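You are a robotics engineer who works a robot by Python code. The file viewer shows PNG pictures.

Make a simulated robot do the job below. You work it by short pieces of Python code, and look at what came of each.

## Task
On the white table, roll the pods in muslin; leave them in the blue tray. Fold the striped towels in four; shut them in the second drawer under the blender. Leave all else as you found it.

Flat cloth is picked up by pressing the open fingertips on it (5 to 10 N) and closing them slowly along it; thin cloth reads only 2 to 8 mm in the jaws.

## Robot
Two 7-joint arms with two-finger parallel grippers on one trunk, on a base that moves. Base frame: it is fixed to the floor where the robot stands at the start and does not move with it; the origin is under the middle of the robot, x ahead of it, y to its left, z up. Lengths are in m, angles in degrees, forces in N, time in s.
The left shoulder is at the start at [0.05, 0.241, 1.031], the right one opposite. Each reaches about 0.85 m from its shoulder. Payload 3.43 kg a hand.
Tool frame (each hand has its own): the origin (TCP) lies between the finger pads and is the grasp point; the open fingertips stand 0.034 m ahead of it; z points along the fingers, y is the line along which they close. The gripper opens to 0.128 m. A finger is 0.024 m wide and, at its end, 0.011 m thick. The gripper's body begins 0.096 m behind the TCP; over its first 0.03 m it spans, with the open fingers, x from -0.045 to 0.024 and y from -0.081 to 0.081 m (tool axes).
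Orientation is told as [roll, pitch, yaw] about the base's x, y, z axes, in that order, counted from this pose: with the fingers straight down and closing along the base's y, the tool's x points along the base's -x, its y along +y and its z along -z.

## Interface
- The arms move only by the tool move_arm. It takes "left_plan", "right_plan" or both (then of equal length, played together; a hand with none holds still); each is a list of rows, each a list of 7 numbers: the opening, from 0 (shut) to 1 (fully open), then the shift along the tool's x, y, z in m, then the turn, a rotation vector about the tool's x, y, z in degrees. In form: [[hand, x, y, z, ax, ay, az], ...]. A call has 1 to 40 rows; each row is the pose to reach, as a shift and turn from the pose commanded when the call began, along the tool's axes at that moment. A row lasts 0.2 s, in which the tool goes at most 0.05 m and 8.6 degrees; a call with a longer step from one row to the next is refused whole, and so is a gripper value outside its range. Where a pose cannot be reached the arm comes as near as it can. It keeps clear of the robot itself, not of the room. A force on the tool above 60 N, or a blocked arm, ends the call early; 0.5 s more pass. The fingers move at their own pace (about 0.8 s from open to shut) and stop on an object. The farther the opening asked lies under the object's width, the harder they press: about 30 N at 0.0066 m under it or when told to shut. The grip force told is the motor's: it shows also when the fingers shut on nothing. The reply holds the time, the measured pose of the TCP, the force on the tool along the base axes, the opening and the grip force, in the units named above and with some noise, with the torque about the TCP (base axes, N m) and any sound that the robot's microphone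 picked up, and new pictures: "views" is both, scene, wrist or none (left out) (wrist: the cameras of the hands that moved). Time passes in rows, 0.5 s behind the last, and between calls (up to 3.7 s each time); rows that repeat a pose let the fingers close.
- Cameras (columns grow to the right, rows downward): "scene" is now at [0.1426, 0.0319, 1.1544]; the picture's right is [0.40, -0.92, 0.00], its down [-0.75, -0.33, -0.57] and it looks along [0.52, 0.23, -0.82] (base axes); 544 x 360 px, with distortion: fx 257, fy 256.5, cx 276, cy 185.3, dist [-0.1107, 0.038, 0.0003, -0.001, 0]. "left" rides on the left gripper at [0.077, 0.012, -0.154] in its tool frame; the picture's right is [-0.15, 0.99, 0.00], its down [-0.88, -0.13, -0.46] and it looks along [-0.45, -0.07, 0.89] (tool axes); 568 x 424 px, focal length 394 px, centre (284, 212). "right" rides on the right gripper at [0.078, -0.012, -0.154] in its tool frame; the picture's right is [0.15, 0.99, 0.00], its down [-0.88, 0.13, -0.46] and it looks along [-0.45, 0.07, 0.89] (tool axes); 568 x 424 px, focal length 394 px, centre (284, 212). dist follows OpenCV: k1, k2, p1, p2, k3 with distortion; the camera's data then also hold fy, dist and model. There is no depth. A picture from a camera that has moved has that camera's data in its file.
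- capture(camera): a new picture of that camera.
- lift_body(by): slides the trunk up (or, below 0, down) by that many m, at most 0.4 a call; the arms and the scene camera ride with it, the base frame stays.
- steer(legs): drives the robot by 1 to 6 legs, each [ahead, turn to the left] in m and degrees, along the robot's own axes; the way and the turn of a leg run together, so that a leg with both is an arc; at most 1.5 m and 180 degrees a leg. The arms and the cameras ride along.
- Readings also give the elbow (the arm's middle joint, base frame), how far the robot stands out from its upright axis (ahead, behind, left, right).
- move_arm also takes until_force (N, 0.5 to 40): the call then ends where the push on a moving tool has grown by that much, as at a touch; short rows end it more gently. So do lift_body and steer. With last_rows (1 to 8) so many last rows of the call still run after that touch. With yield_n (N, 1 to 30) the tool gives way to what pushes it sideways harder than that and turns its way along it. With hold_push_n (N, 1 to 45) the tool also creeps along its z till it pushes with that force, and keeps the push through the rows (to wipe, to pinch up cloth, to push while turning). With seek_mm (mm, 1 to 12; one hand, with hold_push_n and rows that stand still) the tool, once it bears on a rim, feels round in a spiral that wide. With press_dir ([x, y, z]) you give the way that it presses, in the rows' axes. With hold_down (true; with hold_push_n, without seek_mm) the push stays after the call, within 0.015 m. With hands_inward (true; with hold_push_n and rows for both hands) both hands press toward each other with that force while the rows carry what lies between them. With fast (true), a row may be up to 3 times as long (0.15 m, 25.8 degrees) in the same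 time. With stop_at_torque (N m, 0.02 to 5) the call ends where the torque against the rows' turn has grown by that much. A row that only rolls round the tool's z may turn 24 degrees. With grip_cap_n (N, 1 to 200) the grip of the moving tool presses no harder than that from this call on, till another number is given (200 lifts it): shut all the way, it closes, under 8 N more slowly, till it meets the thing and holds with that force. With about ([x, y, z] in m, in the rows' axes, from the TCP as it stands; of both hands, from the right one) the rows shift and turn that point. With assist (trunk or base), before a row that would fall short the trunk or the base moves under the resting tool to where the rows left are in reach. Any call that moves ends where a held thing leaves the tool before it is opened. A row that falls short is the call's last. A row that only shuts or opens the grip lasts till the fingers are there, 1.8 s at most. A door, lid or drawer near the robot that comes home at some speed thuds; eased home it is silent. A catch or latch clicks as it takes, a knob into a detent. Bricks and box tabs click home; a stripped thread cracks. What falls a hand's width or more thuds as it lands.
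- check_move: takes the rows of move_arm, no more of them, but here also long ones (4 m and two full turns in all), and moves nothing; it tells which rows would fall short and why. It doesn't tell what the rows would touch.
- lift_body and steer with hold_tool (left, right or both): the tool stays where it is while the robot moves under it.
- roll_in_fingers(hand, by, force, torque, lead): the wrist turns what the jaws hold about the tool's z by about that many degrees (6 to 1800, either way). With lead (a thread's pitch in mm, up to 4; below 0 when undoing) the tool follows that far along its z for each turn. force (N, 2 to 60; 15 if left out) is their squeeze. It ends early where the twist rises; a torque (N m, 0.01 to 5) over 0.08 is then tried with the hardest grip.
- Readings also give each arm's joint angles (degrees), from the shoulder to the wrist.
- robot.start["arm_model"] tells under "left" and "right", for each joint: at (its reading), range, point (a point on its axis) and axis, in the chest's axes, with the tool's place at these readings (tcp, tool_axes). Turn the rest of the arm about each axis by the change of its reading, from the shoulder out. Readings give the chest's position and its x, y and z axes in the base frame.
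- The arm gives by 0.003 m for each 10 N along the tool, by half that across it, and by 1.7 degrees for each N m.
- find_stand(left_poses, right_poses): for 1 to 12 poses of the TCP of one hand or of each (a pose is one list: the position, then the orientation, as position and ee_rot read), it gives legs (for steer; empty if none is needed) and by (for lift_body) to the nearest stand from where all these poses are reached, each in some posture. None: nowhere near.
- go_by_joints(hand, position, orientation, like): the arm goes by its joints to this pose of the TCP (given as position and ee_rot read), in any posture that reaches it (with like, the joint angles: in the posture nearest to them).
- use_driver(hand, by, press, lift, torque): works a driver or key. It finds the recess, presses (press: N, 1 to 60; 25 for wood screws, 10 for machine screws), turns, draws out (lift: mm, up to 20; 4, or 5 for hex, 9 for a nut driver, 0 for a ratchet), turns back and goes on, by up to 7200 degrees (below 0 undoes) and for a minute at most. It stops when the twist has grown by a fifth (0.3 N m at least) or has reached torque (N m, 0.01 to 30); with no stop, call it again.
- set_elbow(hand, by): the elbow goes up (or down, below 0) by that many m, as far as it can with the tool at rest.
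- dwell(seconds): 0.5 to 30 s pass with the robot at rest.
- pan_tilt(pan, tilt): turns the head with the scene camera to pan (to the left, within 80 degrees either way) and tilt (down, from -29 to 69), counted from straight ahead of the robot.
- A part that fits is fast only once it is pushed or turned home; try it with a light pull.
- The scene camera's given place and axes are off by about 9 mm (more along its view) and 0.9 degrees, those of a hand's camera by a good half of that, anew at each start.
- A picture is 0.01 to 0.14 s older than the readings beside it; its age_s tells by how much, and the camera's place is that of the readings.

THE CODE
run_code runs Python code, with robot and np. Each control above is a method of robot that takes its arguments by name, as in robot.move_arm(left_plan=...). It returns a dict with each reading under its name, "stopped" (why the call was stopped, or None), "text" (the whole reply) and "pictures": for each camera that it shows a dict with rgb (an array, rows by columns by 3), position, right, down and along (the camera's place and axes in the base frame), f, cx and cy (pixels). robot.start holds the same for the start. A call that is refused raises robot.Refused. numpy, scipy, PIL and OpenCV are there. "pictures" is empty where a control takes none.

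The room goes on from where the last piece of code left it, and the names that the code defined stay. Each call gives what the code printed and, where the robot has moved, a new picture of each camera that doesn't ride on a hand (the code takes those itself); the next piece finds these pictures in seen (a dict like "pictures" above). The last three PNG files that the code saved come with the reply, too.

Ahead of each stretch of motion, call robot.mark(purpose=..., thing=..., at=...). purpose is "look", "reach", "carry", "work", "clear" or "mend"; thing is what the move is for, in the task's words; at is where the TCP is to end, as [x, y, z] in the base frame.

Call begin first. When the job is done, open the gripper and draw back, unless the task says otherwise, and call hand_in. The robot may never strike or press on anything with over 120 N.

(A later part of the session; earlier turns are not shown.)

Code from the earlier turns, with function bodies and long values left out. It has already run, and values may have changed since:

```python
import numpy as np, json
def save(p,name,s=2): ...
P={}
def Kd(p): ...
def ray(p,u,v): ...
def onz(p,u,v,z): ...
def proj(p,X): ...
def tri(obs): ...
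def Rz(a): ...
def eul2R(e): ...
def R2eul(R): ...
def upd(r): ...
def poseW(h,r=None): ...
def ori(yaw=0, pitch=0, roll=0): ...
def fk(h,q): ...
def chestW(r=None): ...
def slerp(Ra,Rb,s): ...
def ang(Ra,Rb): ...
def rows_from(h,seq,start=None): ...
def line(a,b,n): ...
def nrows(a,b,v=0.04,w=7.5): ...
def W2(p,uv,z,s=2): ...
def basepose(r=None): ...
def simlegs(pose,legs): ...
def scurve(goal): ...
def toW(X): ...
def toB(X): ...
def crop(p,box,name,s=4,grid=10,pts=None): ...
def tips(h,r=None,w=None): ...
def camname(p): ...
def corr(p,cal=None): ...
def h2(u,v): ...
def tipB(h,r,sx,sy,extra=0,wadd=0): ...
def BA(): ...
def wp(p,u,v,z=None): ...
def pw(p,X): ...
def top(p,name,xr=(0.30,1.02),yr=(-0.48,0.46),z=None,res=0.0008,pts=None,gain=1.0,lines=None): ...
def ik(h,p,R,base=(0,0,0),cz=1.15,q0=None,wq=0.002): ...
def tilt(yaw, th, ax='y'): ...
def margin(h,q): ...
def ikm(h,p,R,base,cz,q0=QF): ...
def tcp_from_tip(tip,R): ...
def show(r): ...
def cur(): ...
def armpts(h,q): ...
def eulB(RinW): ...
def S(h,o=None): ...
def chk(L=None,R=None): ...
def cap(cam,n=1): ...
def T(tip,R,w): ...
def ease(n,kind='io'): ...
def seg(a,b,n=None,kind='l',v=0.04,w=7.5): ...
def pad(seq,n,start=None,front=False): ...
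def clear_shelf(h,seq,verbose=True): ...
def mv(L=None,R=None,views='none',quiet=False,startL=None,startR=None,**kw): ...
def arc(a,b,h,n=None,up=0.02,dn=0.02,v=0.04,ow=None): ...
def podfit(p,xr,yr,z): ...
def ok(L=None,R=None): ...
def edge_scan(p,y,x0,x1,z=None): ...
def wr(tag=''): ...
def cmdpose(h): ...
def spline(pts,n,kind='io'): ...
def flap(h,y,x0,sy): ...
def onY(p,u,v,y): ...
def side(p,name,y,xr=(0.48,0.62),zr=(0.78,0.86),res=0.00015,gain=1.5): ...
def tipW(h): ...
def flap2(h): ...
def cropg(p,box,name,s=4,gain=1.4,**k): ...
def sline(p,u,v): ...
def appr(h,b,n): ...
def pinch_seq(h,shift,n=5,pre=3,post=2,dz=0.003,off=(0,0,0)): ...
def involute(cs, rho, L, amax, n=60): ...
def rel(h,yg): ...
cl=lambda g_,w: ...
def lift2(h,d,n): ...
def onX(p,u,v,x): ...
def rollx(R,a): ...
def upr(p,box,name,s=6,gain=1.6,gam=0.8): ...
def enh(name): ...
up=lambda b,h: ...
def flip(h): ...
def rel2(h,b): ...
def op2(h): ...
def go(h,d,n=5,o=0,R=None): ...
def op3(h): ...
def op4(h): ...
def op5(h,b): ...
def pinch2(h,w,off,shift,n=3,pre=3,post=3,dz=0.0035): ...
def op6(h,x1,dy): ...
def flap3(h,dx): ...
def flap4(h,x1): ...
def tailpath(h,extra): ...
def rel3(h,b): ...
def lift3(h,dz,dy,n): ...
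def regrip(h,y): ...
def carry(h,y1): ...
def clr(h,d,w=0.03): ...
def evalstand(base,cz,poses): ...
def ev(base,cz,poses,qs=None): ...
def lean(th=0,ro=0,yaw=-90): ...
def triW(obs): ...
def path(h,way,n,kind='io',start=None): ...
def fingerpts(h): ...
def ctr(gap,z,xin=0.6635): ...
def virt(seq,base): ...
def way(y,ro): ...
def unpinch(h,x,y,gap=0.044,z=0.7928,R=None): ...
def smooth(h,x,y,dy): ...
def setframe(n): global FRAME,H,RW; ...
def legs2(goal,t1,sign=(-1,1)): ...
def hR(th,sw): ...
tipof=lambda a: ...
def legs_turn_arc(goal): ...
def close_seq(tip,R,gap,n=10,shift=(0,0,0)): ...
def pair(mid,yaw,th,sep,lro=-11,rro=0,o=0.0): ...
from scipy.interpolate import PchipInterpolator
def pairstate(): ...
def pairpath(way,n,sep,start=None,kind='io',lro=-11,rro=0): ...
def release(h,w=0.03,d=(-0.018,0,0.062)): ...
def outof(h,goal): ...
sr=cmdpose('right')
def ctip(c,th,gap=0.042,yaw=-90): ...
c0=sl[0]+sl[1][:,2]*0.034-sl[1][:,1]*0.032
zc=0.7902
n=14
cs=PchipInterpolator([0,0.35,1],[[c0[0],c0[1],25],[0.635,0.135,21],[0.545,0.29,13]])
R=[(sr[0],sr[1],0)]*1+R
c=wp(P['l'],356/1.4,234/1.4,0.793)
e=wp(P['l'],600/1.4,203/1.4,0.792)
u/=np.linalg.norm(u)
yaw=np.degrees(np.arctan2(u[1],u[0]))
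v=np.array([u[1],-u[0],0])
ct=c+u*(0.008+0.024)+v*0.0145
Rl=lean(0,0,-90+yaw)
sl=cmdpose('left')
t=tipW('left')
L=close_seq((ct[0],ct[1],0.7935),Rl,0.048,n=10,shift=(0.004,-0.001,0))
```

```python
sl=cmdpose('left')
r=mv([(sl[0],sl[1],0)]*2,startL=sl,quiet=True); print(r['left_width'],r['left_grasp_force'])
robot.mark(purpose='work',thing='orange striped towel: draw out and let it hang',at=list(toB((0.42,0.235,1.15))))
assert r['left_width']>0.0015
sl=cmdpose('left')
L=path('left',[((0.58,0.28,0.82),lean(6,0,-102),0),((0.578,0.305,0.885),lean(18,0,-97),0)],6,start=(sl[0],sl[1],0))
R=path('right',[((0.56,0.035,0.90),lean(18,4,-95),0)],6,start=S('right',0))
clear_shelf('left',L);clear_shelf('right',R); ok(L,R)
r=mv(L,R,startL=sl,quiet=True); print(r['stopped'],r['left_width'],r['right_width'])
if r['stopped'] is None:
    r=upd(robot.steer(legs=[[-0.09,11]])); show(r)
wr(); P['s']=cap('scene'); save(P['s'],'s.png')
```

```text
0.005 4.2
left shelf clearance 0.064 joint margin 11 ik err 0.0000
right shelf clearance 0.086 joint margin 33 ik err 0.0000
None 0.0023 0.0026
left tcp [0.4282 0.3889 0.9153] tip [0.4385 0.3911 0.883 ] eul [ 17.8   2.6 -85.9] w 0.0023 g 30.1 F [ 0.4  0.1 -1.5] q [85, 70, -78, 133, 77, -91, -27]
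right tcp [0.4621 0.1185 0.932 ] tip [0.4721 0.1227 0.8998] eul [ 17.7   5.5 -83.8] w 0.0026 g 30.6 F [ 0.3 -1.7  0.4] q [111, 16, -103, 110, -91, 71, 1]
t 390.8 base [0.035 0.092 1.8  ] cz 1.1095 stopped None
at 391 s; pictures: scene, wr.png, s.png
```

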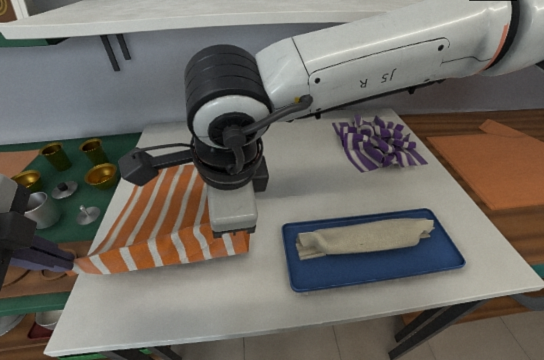

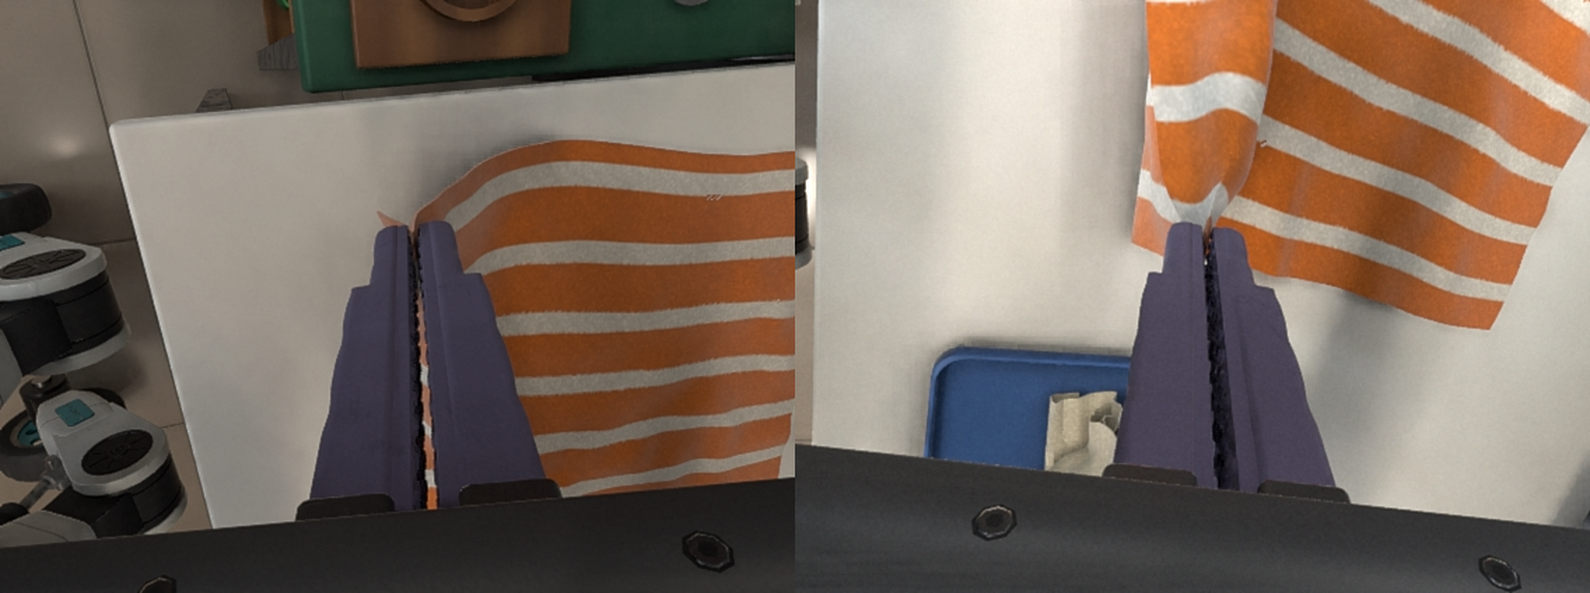

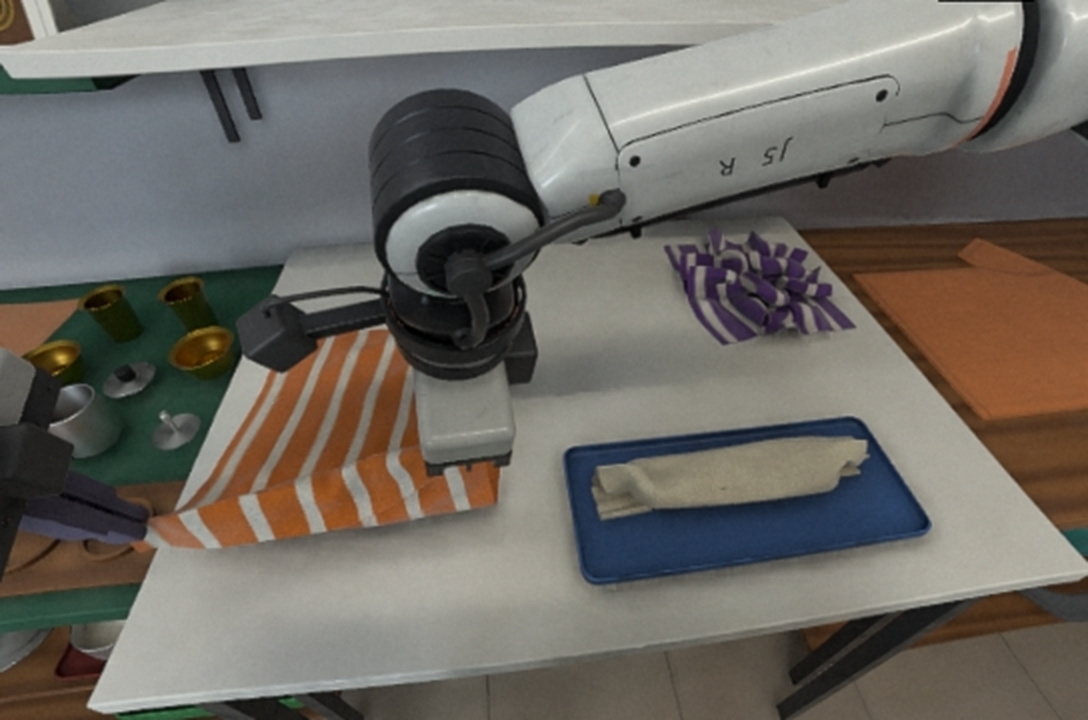

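```python
r=upd(robot.lift_body(by=0.11)); print(r['stopped'],cur())
def hangway(y,ro,dz=0): return [((0.425,y,1.10+dz),lean(22,ro*0.6),0),((0.39,y,1.218+dz),lean(17,ro),0)]
L=path('left',hangway(0.377,-10,-0.004),9,start=S('left',0)); R=path('right',hangway(0.098,12),9,start=S('right',0))
print(chk(L,R)); ok(L,R); r=mv(L,R); wr(); P['s']=cap('scene'); save(P['s'],'s.png')
```

```text
None ((np.float64(0.03805187083592696), np.float64(0.0911224732208577), np.float64(1.8000000000000114)), np.float64(1.2201))
every row is in reach
left tcp [0.3812 0.3819 1.2461] tip [0.3911 0.3763 1.2141] eul [ 17.   -9.9 -90. ] w 0.0023 g 30.4 F [ 2.1 -0.8 -1.1] q [109, 67, -58, 117, 114, -111, -31]
right tcp [0.3805 0.091  1.2504] tip [0.3906 0.0977 1.2186] eul [ 17.2  12.  -90.2] w 0.0026 g 30.1 F [-0.2  0.7 -0.9] q [131, 24, -81, 110, -64, 88, 5]
t 396.7 base [0.035 0.092 1.8  ] cz 1.2196 stopped None
["left joints allow a turn about the tool's z of: [140.0, -200.0]", "right joints allow a turn about the tool's z of: [190.0, -180.0]"]
at 399 s; pictures: scene, wr.png, s.png
```

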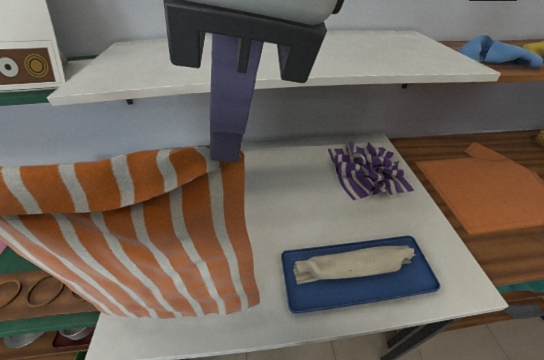

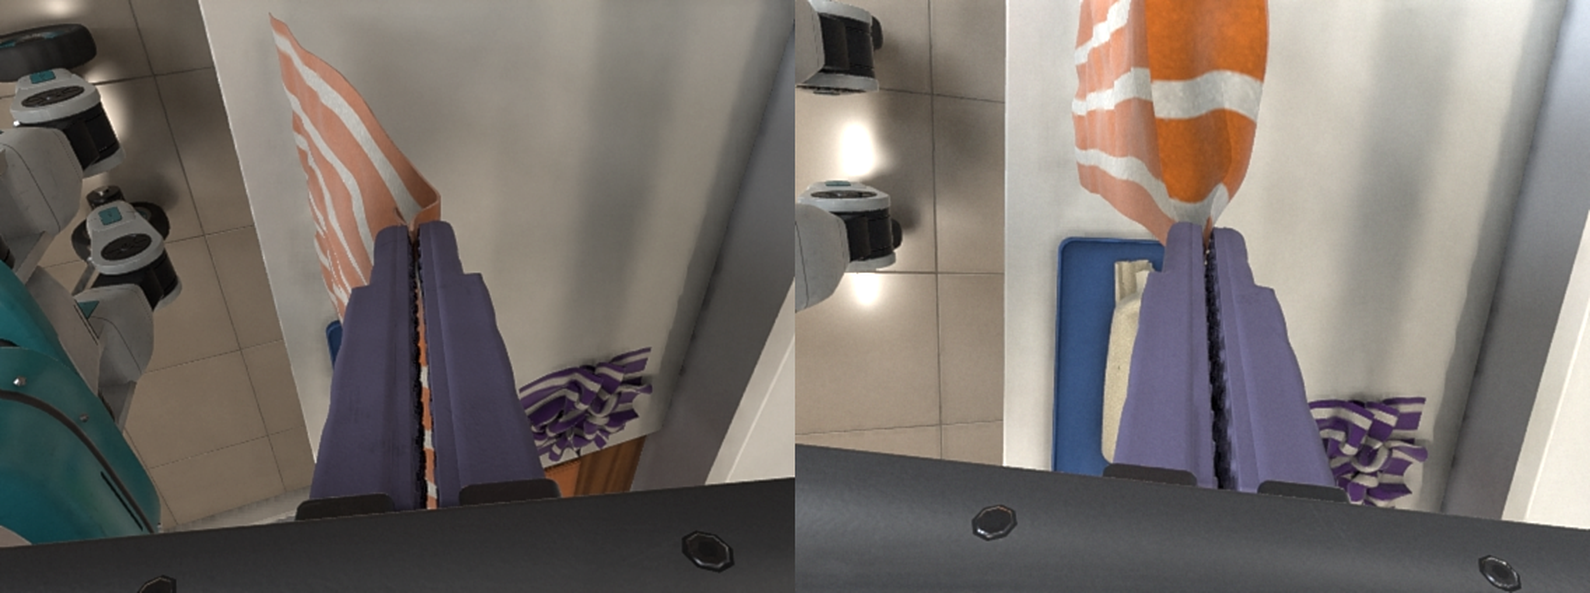

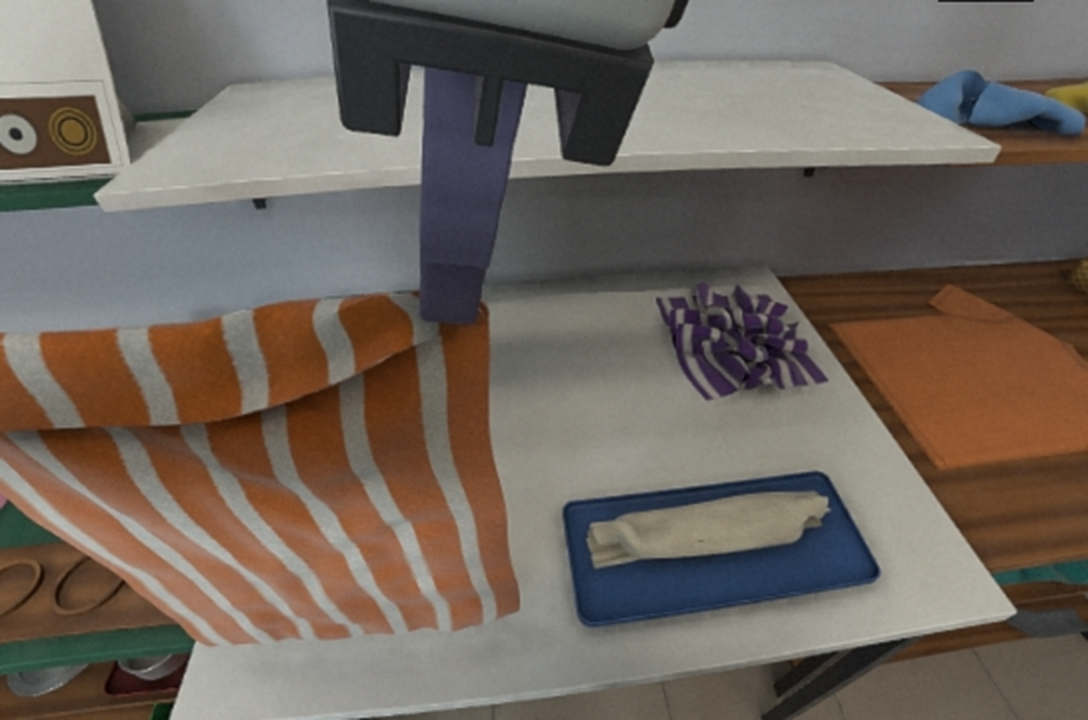

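```python
print(triW([(P['l'],272/1.4,13/1.4),(P['s'],204/2,645/2)]))
for z in(0.795,0.81,0.825): print(z,wp(P['s'],519/2,610/2,z).round(3),wp(P['r'],(1078-795)/1.4,183/1.4,z).round(3))
cropg(P['s'],(80,260,280,340),'c1.png',s=6,gain=1.3); cropg(P['r'],(170,0,330,200),'c2.png',s=4,gain=1.1)
```

```text
(array([0.3964, 0.402 , 0.8276]), array([2.5, 2.5]))
0.795 [0.41  0.088 0.795] [0.401 0.083 0.795]
0.81 [0.405 0.088 0.81 ] [0.399 0.084 0.81 ]
0.825 [0.399 0.088 0.825] [0.397 0.085 0.825]
at 399 s; pictures: c1.png, c2.png
```

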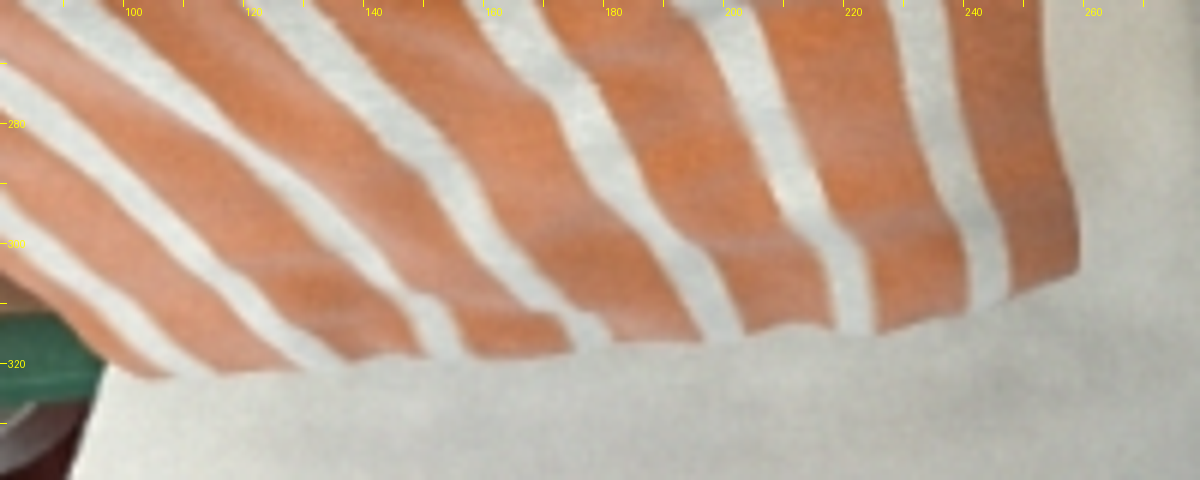

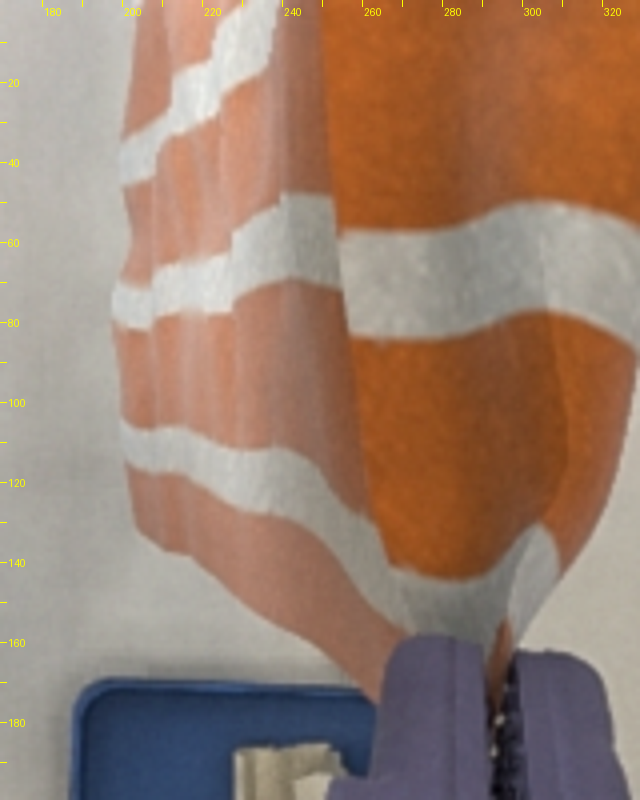

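```python
robot.mark(purpose='work',thing='orange striped towel: first fold',at=list(toB((0.45,0.237,0.82))))
def way1(y,ro,dz): return [((0.425,y,1.194+dz),lean(19,ro),0),((0.478,y,1.146+dz),lean(23,ro*0.8),0),((0.595,y,1.028+dz),lean(28,ro*0.3),0)]
L=path('left',way1(0.378,-9,-0.023),12,start=S('left',0)); R=path('right',way1(0.097,12,-0.007),12,start=S('right',0))
clear_shelf('left',L);clear_shelf('right',R); ok(L,R); r=mv(L,R); wr(); P['s']=cap('scene'); save(P['s'],'s.png')
top(P['s'],'top.png',xr=(0.33,0.75),yr=(0.0,0.46),gain=1.2,res=0.0005)
```

```text
left shelf clearance 0.043 joint margin 6 ik err 0.0000
right shelf clearance 0.043 joint margin 28 ik err 0.0000
left tcp [0.5794 0.38   1.0349] tip [0.5952 0.3784 1.0049] eul [ 27.8  -2.9 -90. ] w 0.0023 g 29.9 F [ 1.5 -0.2 -1.5] q [82, 58, -76, 107, 70, -77, -42]
right tcp [0.5784 0.0957 1.05  ] tip [0.5944 0.0977 1.02  ] eul [ 28.    3.7 -89.8] w 0.0026 g 30.1 F [-0.2 -1.2 -0.1] q [109, 15, -106, 96, -101, 71, -4]
t 402.9 base [0.035 0.092 1.8  ] cz 1.2199 stopped None
["left joints allow a turn about the tool's z of: [130.0, -220.0]", "right joints allow a turn about the tool's z of: [180.0, -170.0]"]
at 404 s; pictures: scene, wr.png, s.png, top.png
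```

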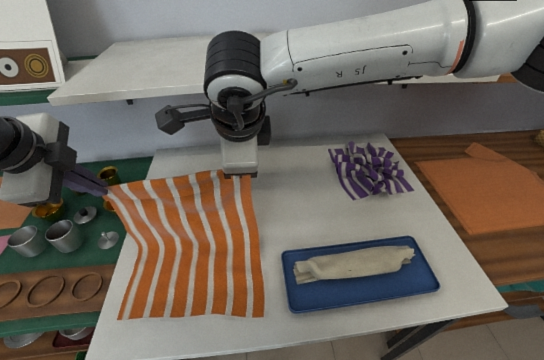

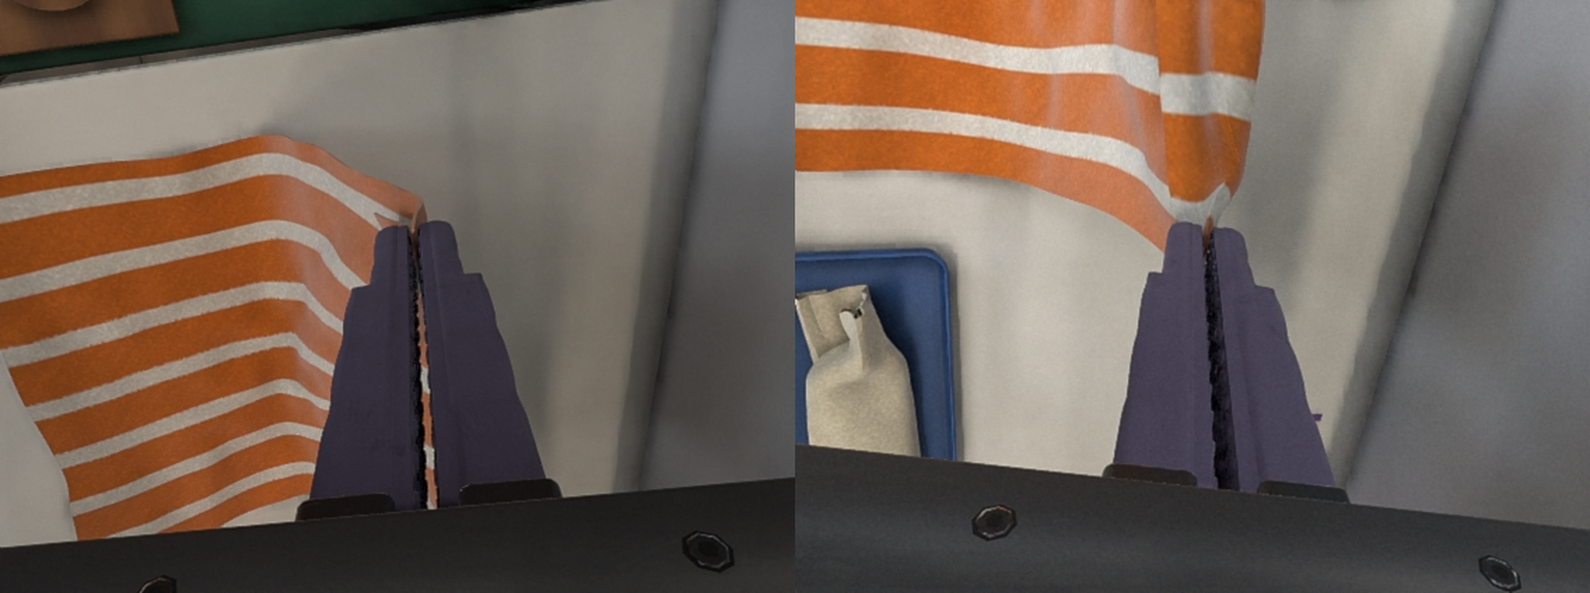

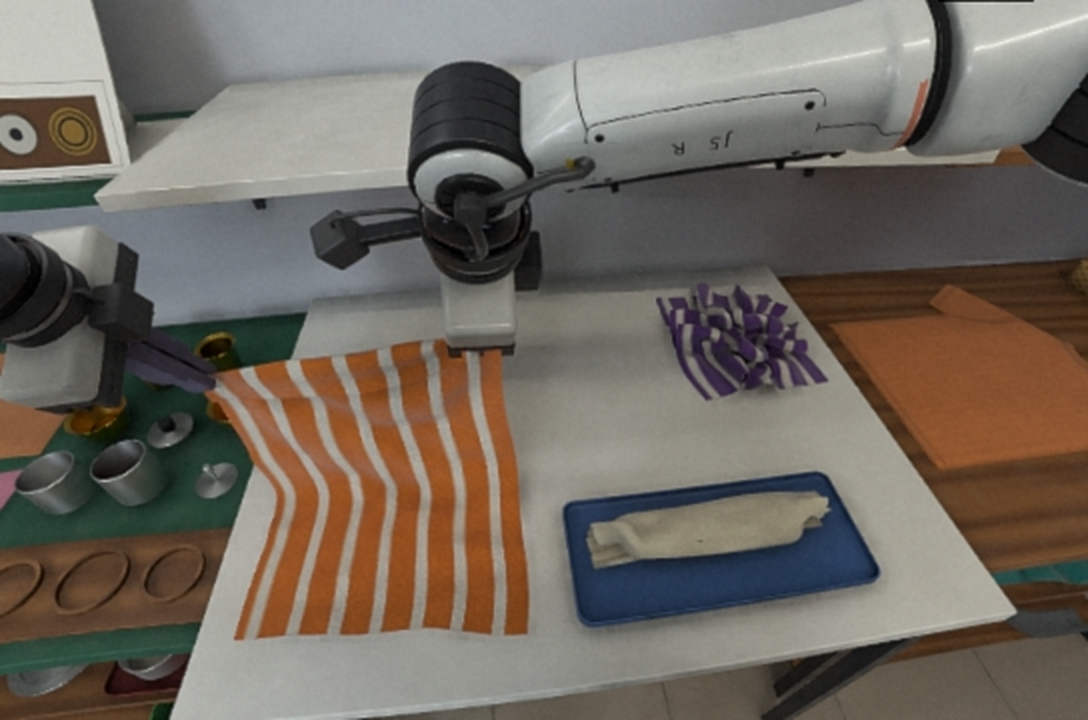

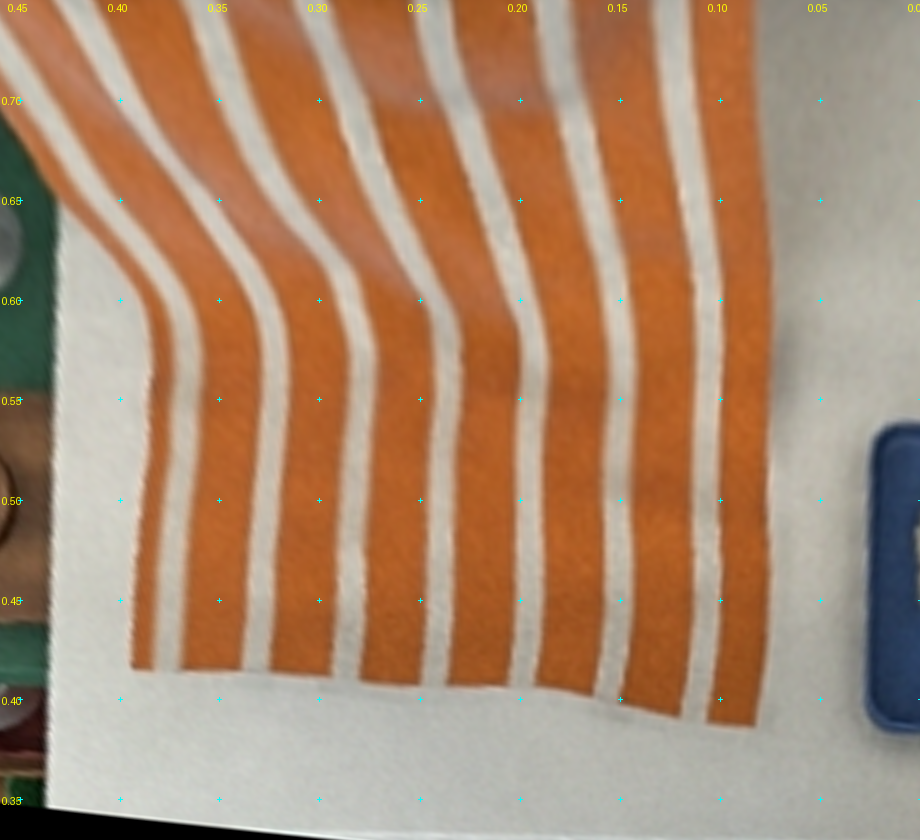

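```python
L=path('left',[((0.620,0.374,0.962),lean(28,-2,-92),0),((0.595,0.374,0.918),lean(22,-1,-93),0),((0.545,0.375,0.869),lean(10,0,-93),0),((0.504,0.3755,0.836),lean(0,0,-93),0)],11,start=S('left',0))
R=path('right',[((0.598,0.094,0.985),lean(27,3,-92),0),((0.565,0.094,0.934),lean(21,2,-93),0),((0.505,0.095,0.876),lean(10,0,-93),0),((0.454,0.096,0.836),lean(0,0,-93),0)],11,start=S('right',0))
print(np.round([np.linalg.norm(tipof(a)-tipof(b)) for a,b in zip(L,R)],4))
clear_shelf('left',L);clear_shelf('right',R); ok(L,R); r=mv(L,R); wr(); P['s']=cap('scene')
top(P['s'],'top.png',xr=(0.33,0.75),yr=(0.0,0.46),gain=1.2,res=0.0005,z=0.793)
```

```text
[0.2815 0.2815 0.2816 0.2823 0.2826 0.2829 0.2832 0.2835 0.2837 0.2838
 0.2839]
left shelf clearance 0.021 joint margin 33 ik err 0.0000
right shelf clearance 0.037 joint margin 34 ik err 0.0000
left tcp [0.5039 0.3753 0.8696] tip [0.5039 0.3754 0.8356] eul [  0.    0.3 -92.8] w 0.0023 g 30.2 F [-0.1  1.3  1.7] q [72, 50, -85, 95, 77, -82, -49]
right tcp [0.4535 0.0959 0.8705] tip [0.4534 0.0959 0.8365] eul [ -0.1   0.  -93.1] w 0.0026 g 30.2 F [ 0.7 -0.3 -0.9] q [90, 11, -111, 93, -91, 69, -3]
t 406.4 base [0.035 0.092 1.8  ] cz 1.2194 stopped None
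["left joints allow a turn about the tool's z of: [120.0, -220.0]", "right joints allow a turn about the tool's z of: [170.0, -160.0]"]
at 407 s; pictures: scene, wr.png, top.png
```

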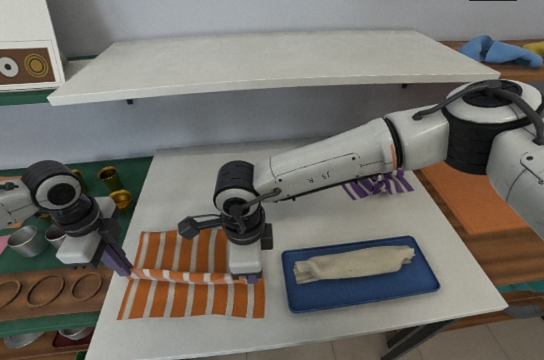

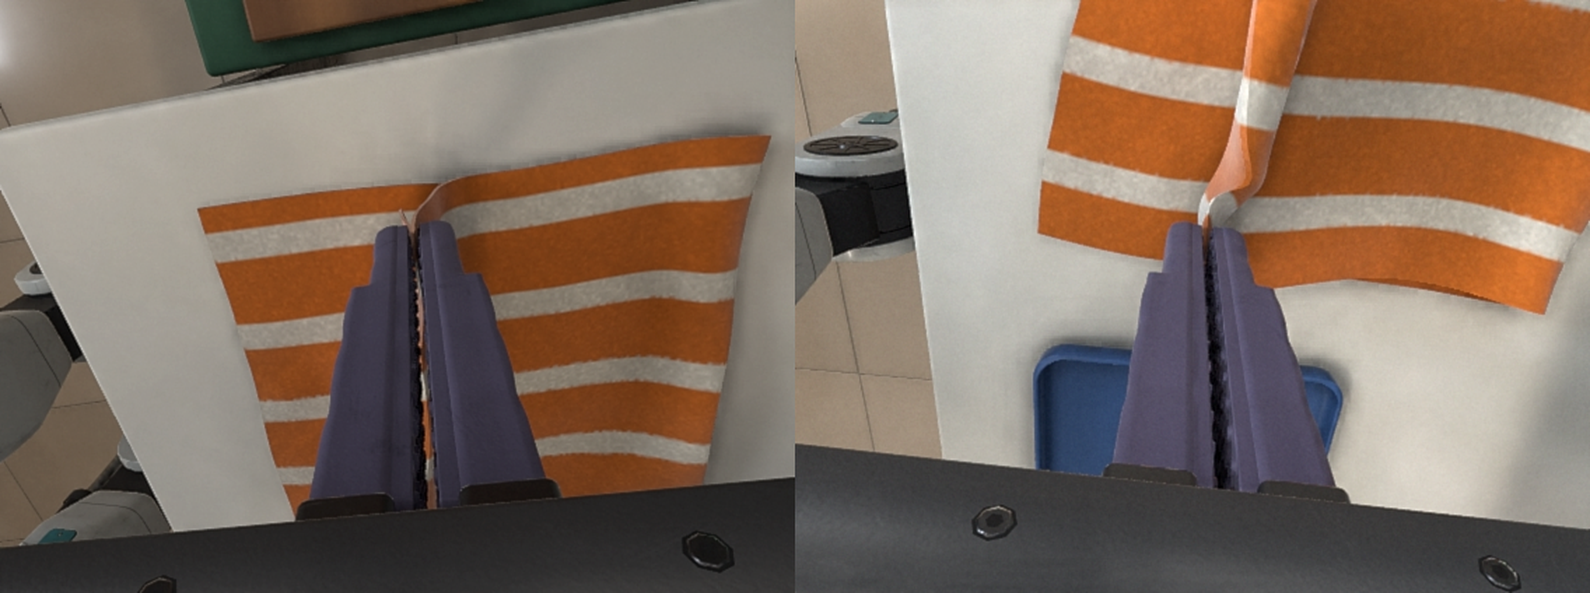

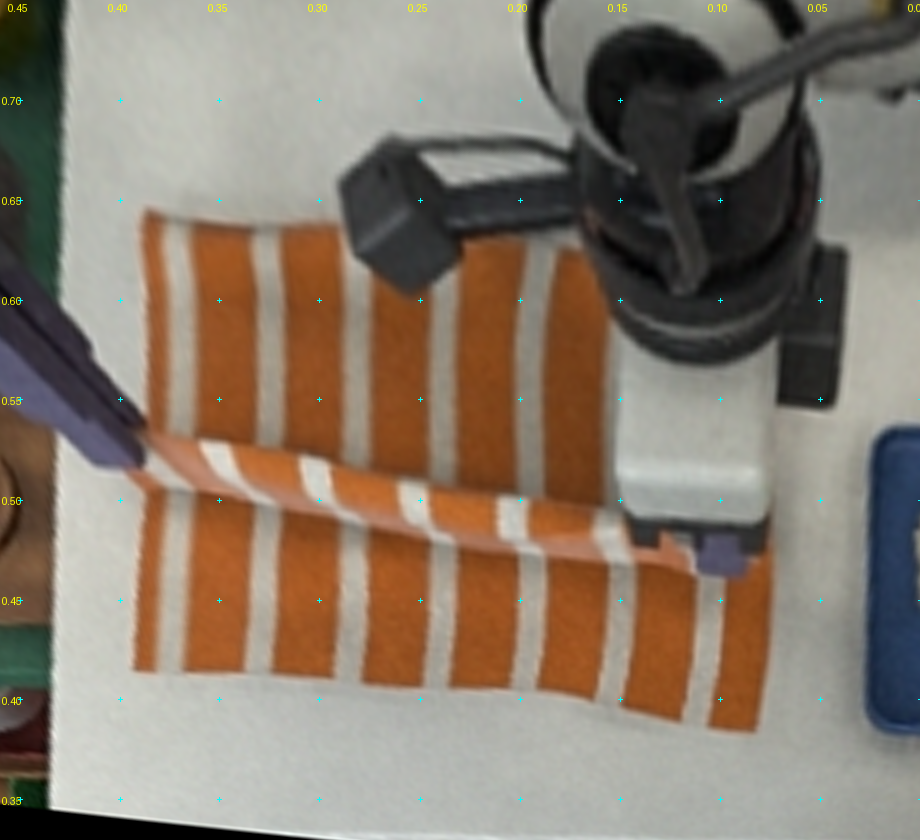

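```python
print(wp(P['r'],(1545-795)/1.4,313/1.4,0.80),wp(P['r'],(1038-795)/1.4,233/1.4,0.792),wp(P['l'],770/1.4,136/1.4,0.80),wp(P['l'],198/1.4,208/1.4,0.792))
a=S('left',0.07/0.128); b=S('right',0.07/0.128)
r=mv([a,up(a,0.008),up(a,0.02)],[b,up(b,0.008),up(b,0.02)]); wr(); P['s']=cap('scene')
top(P['s'],'top.png',xr=(0.33,0.75),yr=(0.0,0.46),gain=1.2,res=0.0005,z=0.794)
```

```text
[0.6121 0.0669 0.8   ] [0.3841 0.081  0.792 ] [0.6413 0.3854 0.8   ] [0.4161 0.3967 0.792 ]
left tcp [0.5039 0.3756 0.8897] tip [0.504  0.3757 0.8557] eul [  0.2   0.2 -92.7] w 0.0696 g 0.2 F [ 0.7  0.6 -0.1] q [73, 51, -84, 97, 78, -84, -49]
right tcp [0.4532 0.0957 0.8906] tip [0.4532 0.0957 0.8566] eul [  0.    0.  -93.1] w 0.07 g 0.1 F [ 0.3 -0.4 -3.2] q [93, 12, -110, 95, -89, 70, -3]
t 408.8 base [0.035 0.092 1.8  ] cz 1.2197 stopped None
["left joints allow a turn about the tool's z of: [120.0, -220.0]", "right joints allow a turn about the tool's z of: [180.0, -160.0]"]
at 409 s; pictures: scene, wr.png, top.png
```

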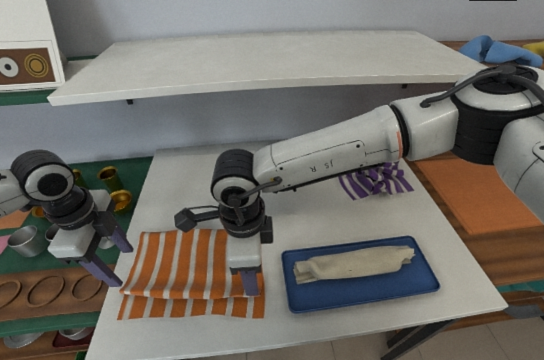

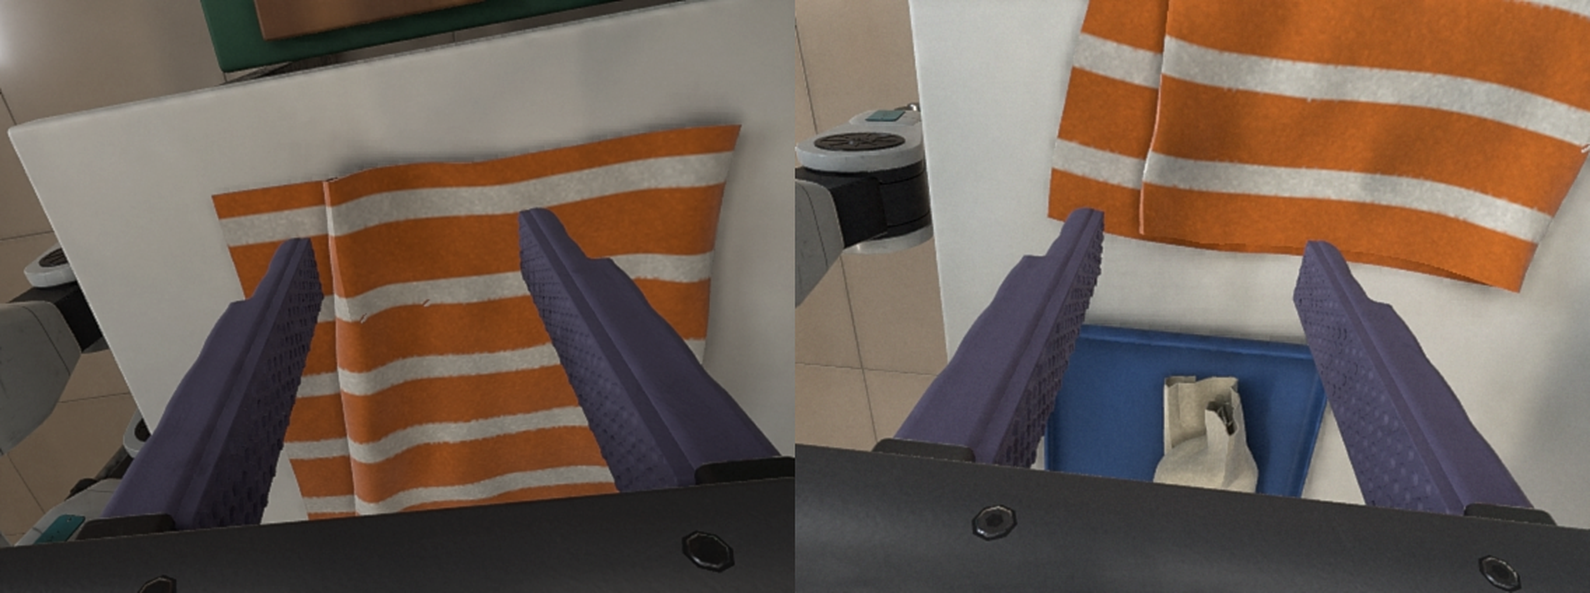

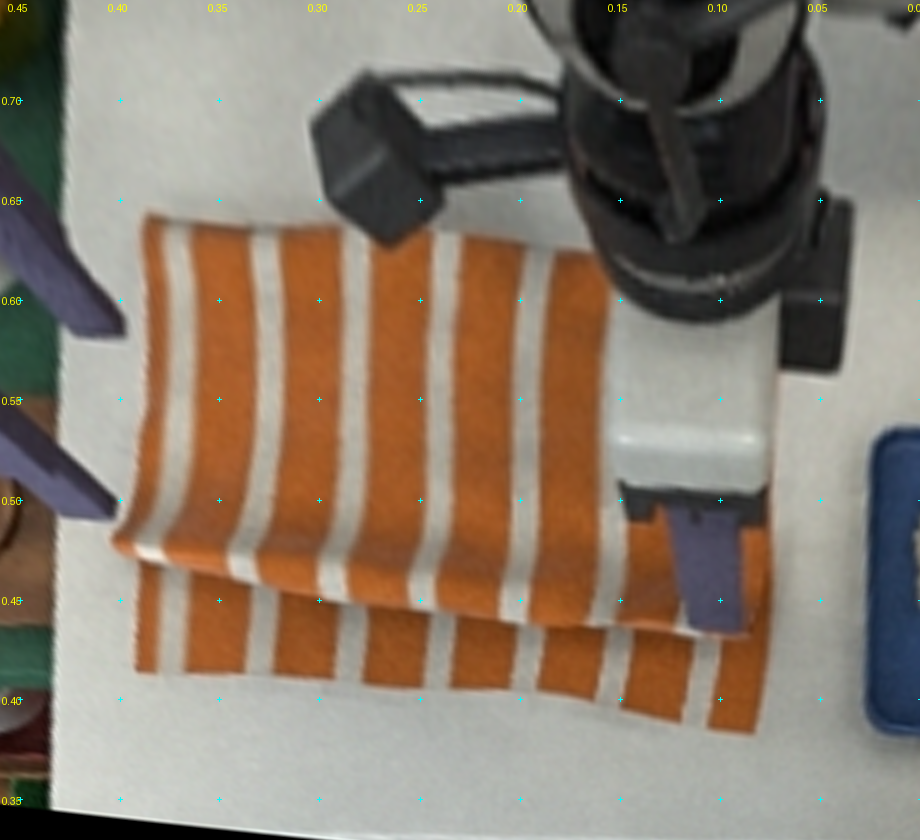

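```python
robot.mark(purpose='mend',thing='orange striped towel: hem tucked under, refold from the other end',at=list(toB((0.43,0.238,0.792))))
def pin_open(h,corner,yawdeg,side,gap=0.044,ov=0.008,n0=6,inset=0.0145):
    u=np.array([np.cos(np.radians(yawdeg)),np.sin(np.radians(yawdeg)),0]); v=np.array([u[1],-u[0],0])*side
    c=np.array([corner[0],corner[1],0.]); Rt=Rz(np.radians(yawdeg))@lean(3,0)
    ctr=lambda g,z: c+u*(ov+g/2)+v*inset+[0,0,z]
    s=path(h,[(ctr(0.010,0.812),Rt,0.012),(ctr(0.010,0.797),Rt,0.010)],n0)
    s+=[s[-1]]+seg(s[-1],T(ctr(0.010,0.7918),Rt,0.010),n=2)
    s+=seg(s[-1],T(ctr(gap,0.7926),Rt,gap),n=6); s+=[s[-1]]
    return s,ctr(gap,0.7915),Rz(np.radians(yawdeg))@lean(0,0)
L,cl,Rl=pin_open('left',(0.416,0.3965),-3,1); R,cr,Rr=pin_open('right',(0.3865,0.081),-6,-1)
ok(L,R); r=mv(L,R); wr()
```

```text
left tcp [0.4438 0.3809 0.8275] tip [0.4455 0.3808 0.7935] eul [  2.9   0.1 -93.2] w 0.0439 g 0.1 F [1.1 0.7 0.6] q [65, 59, -89, 109, 69, -74, -42]
right tcp [0.4168 0.0922 0.8273] tip [0.4184 0.0919 0.7933] eul [  2.8  -0.2 -95.8] w 0.0442 g 0.0 F [-1.5 -0.1  0. ] q [87, 10, -116, 100, -101, 65, 11]
t 412.2 base [0.035 0.092 1.8  ] cz 1.2185 stopped None
["left joints allow a turn about the tool's z of: [130.0, -220.0]", "right joints allow a turn about the tool's z of: [200.0, -180.0]"]
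at 412 s; pictures: scene, wr.png
```

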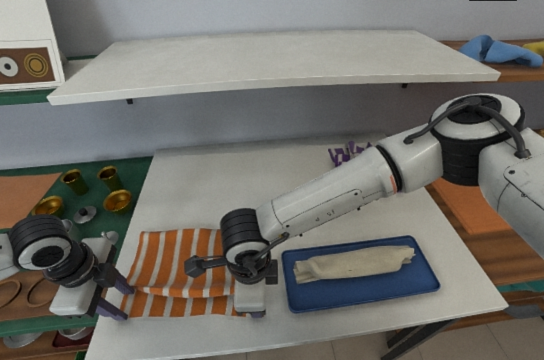

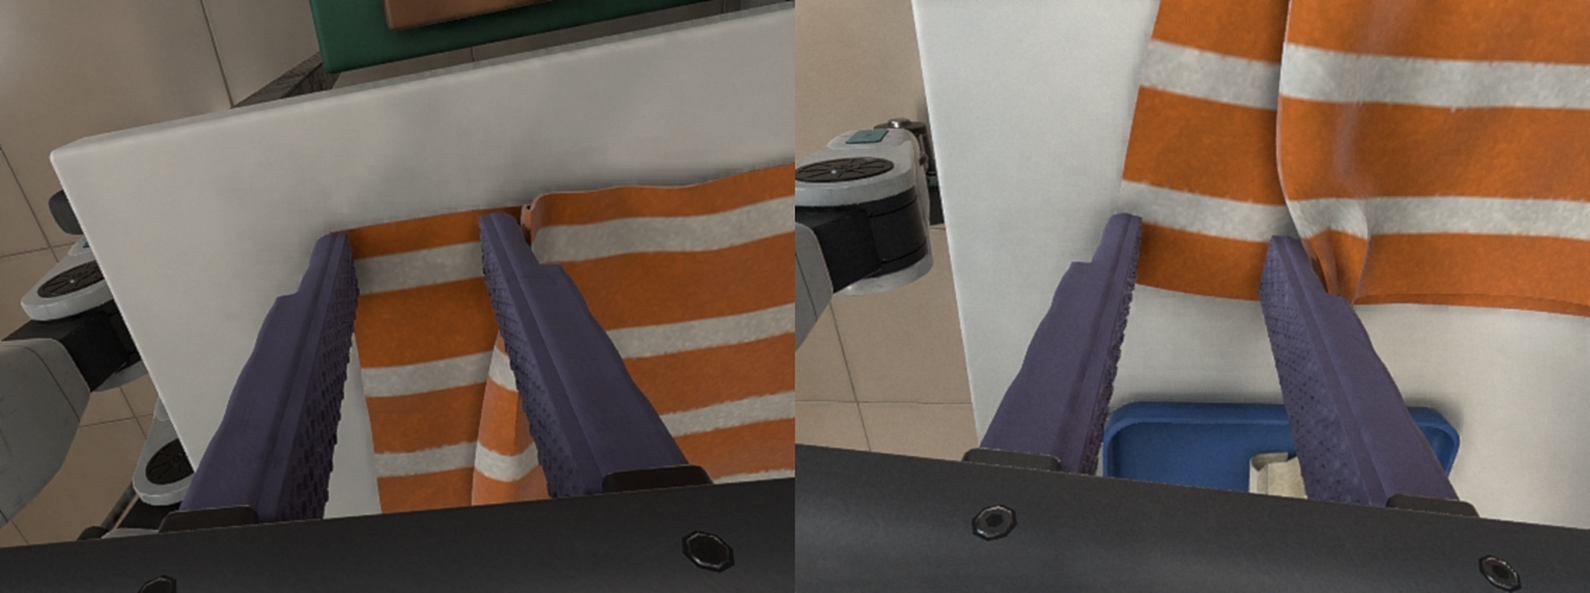

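```python
L=close_seq(cl,Rl,0.044,n=8,shift=(-0.005,0,0)); R=close_seq(cr,Rr,0.044,n=8,shift=(-0.005,0,0))
ok(L,R); r=mv(L,R,hold_push_n=8); wr()
```

```text
left tcp [0.4419 0.3797 0.826 ] tip [0.442  0.3796 0.792 ] eul [  0.2  -0.1 -92.9] w 0.0026 g 30.2 F [2.2 1.3 7.4] q [66, 57, -89, 107, 71, -75, -43]
right tcp [0.4134 0.0932 0.8256] tip [0.4135 0.0934 0.7916] eul [  0.1   0.4 -96.1] w 0.0026 g 30.2 F [3.2 0.4 8.1] q [86, 11, -115, 98, -98, 65, 8]
t 417.2 base [0.035 0.092 1.8  ] cz 1.2186 stopped None
["left joints allow a turn about the tool's z of: [130.0, -220.0]", "right joints allow a turn about the tool's z of: [170.0, -180.0]"]
at 417 s; pictures: scene, wr.png
```

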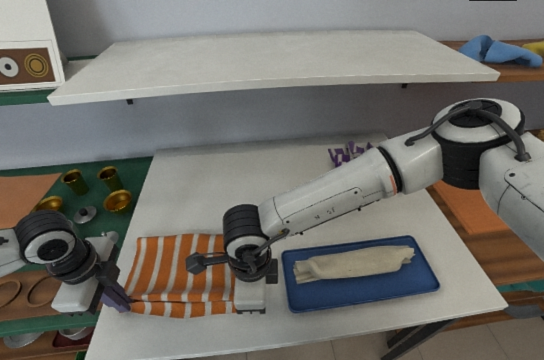

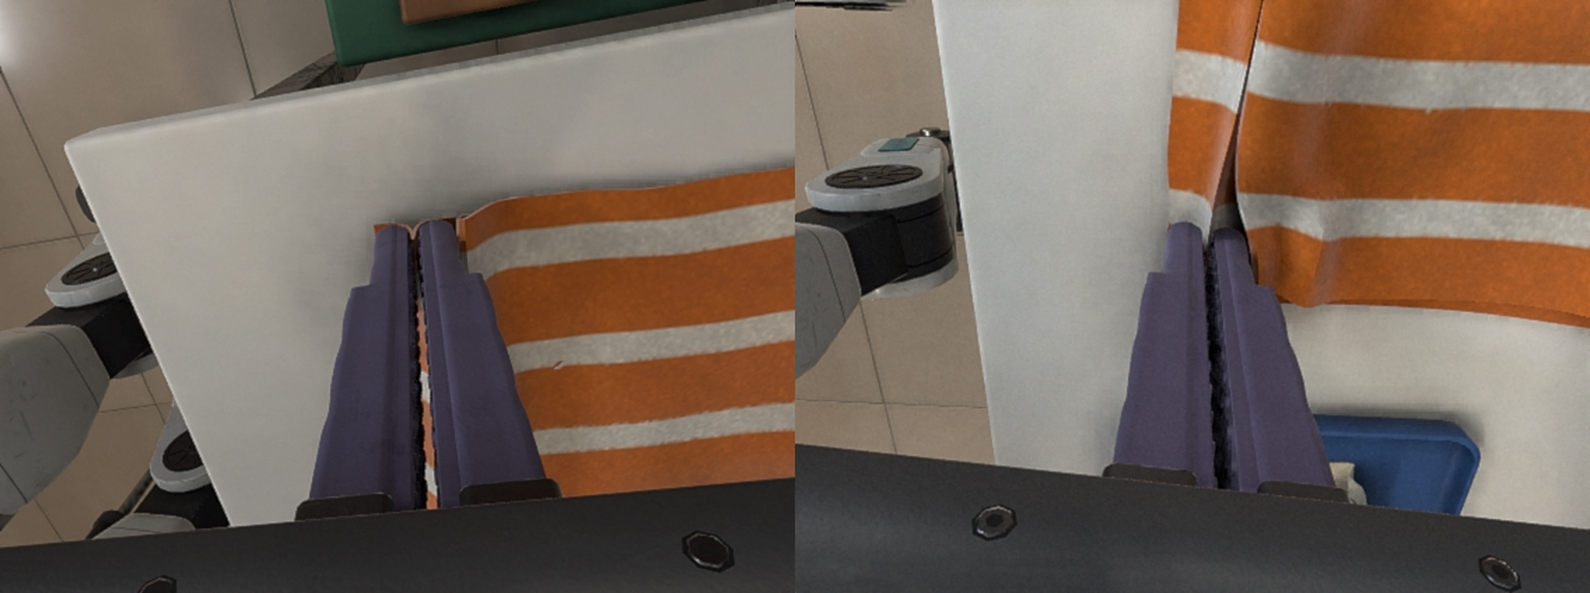

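```python
sl=cmdpose('left'); sr=cmdpose('right')
L=path('left',[((0.445,0.379,0.84),lean(5,0,-92),0),((0.45,0.377,0.97),lean(18,-3),0),((0.425,0.377,1.10),lean(22,-6),0),((0.39,0.377,1.222),lean(17,-10),0)],17,start=(sl[0],sl[1],0))
R=path('right',[((0.425,0.096,0.84),lean(5,0,-94),0),((0.445,0.097,0.97),lean(18,4),0),((0.425,0.097,1.10),lean(22,7),0),((0.39,0.097,1.222),lean(17,12),0)],17,start=(sr[0],sr[1],0))
print(np.round([np.linalg.norm(tipof(a)-tipof(b)) for a,b in zip(L,R)],4))
ok(L,R); r=mv(L,R,startL=sl,startR=sr); wr(); P['s']=cap('scene'); save(P['s'],'s.png')
```

```text
[0.2863 0.2849 0.2837 0.2827 0.2817 0.2808 0.2802 0.28   0.28   0.28
 0.28   0.28   0.28   0.28   0.28   0.28   0.28  ]
left tcp [0.3787 0.3836 1.2525] tip [0.3886 0.3781 1.2204] eul [ 16.8  -9.9 -89.9] w 0.0026 g 29.9 F [ 1.4 -0.7 -1.5] q [111, 67, -59, 116, 115, -112, -31]
right tcp [0.3795 0.0914 1.2515] tip [0.3893 0.0979 1.2196] eul [ 16.8  11.5 -90.1] w 0.0026 g 30.2 F [ 1.2 -1.  -2.5] q [129, 23, -79, 109, -65, 91, 6]
t 421.1 base [0.035 0.092 1.8  ] cz 1.2184 stopped None
["left joints allow a turn about the tool's z of: [140.0, -210.0]", "right joints allow a turn about the tool's z of: [190.0, -180.0]"]
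at 423 s; pictures: scene, wr.png, s.png
```

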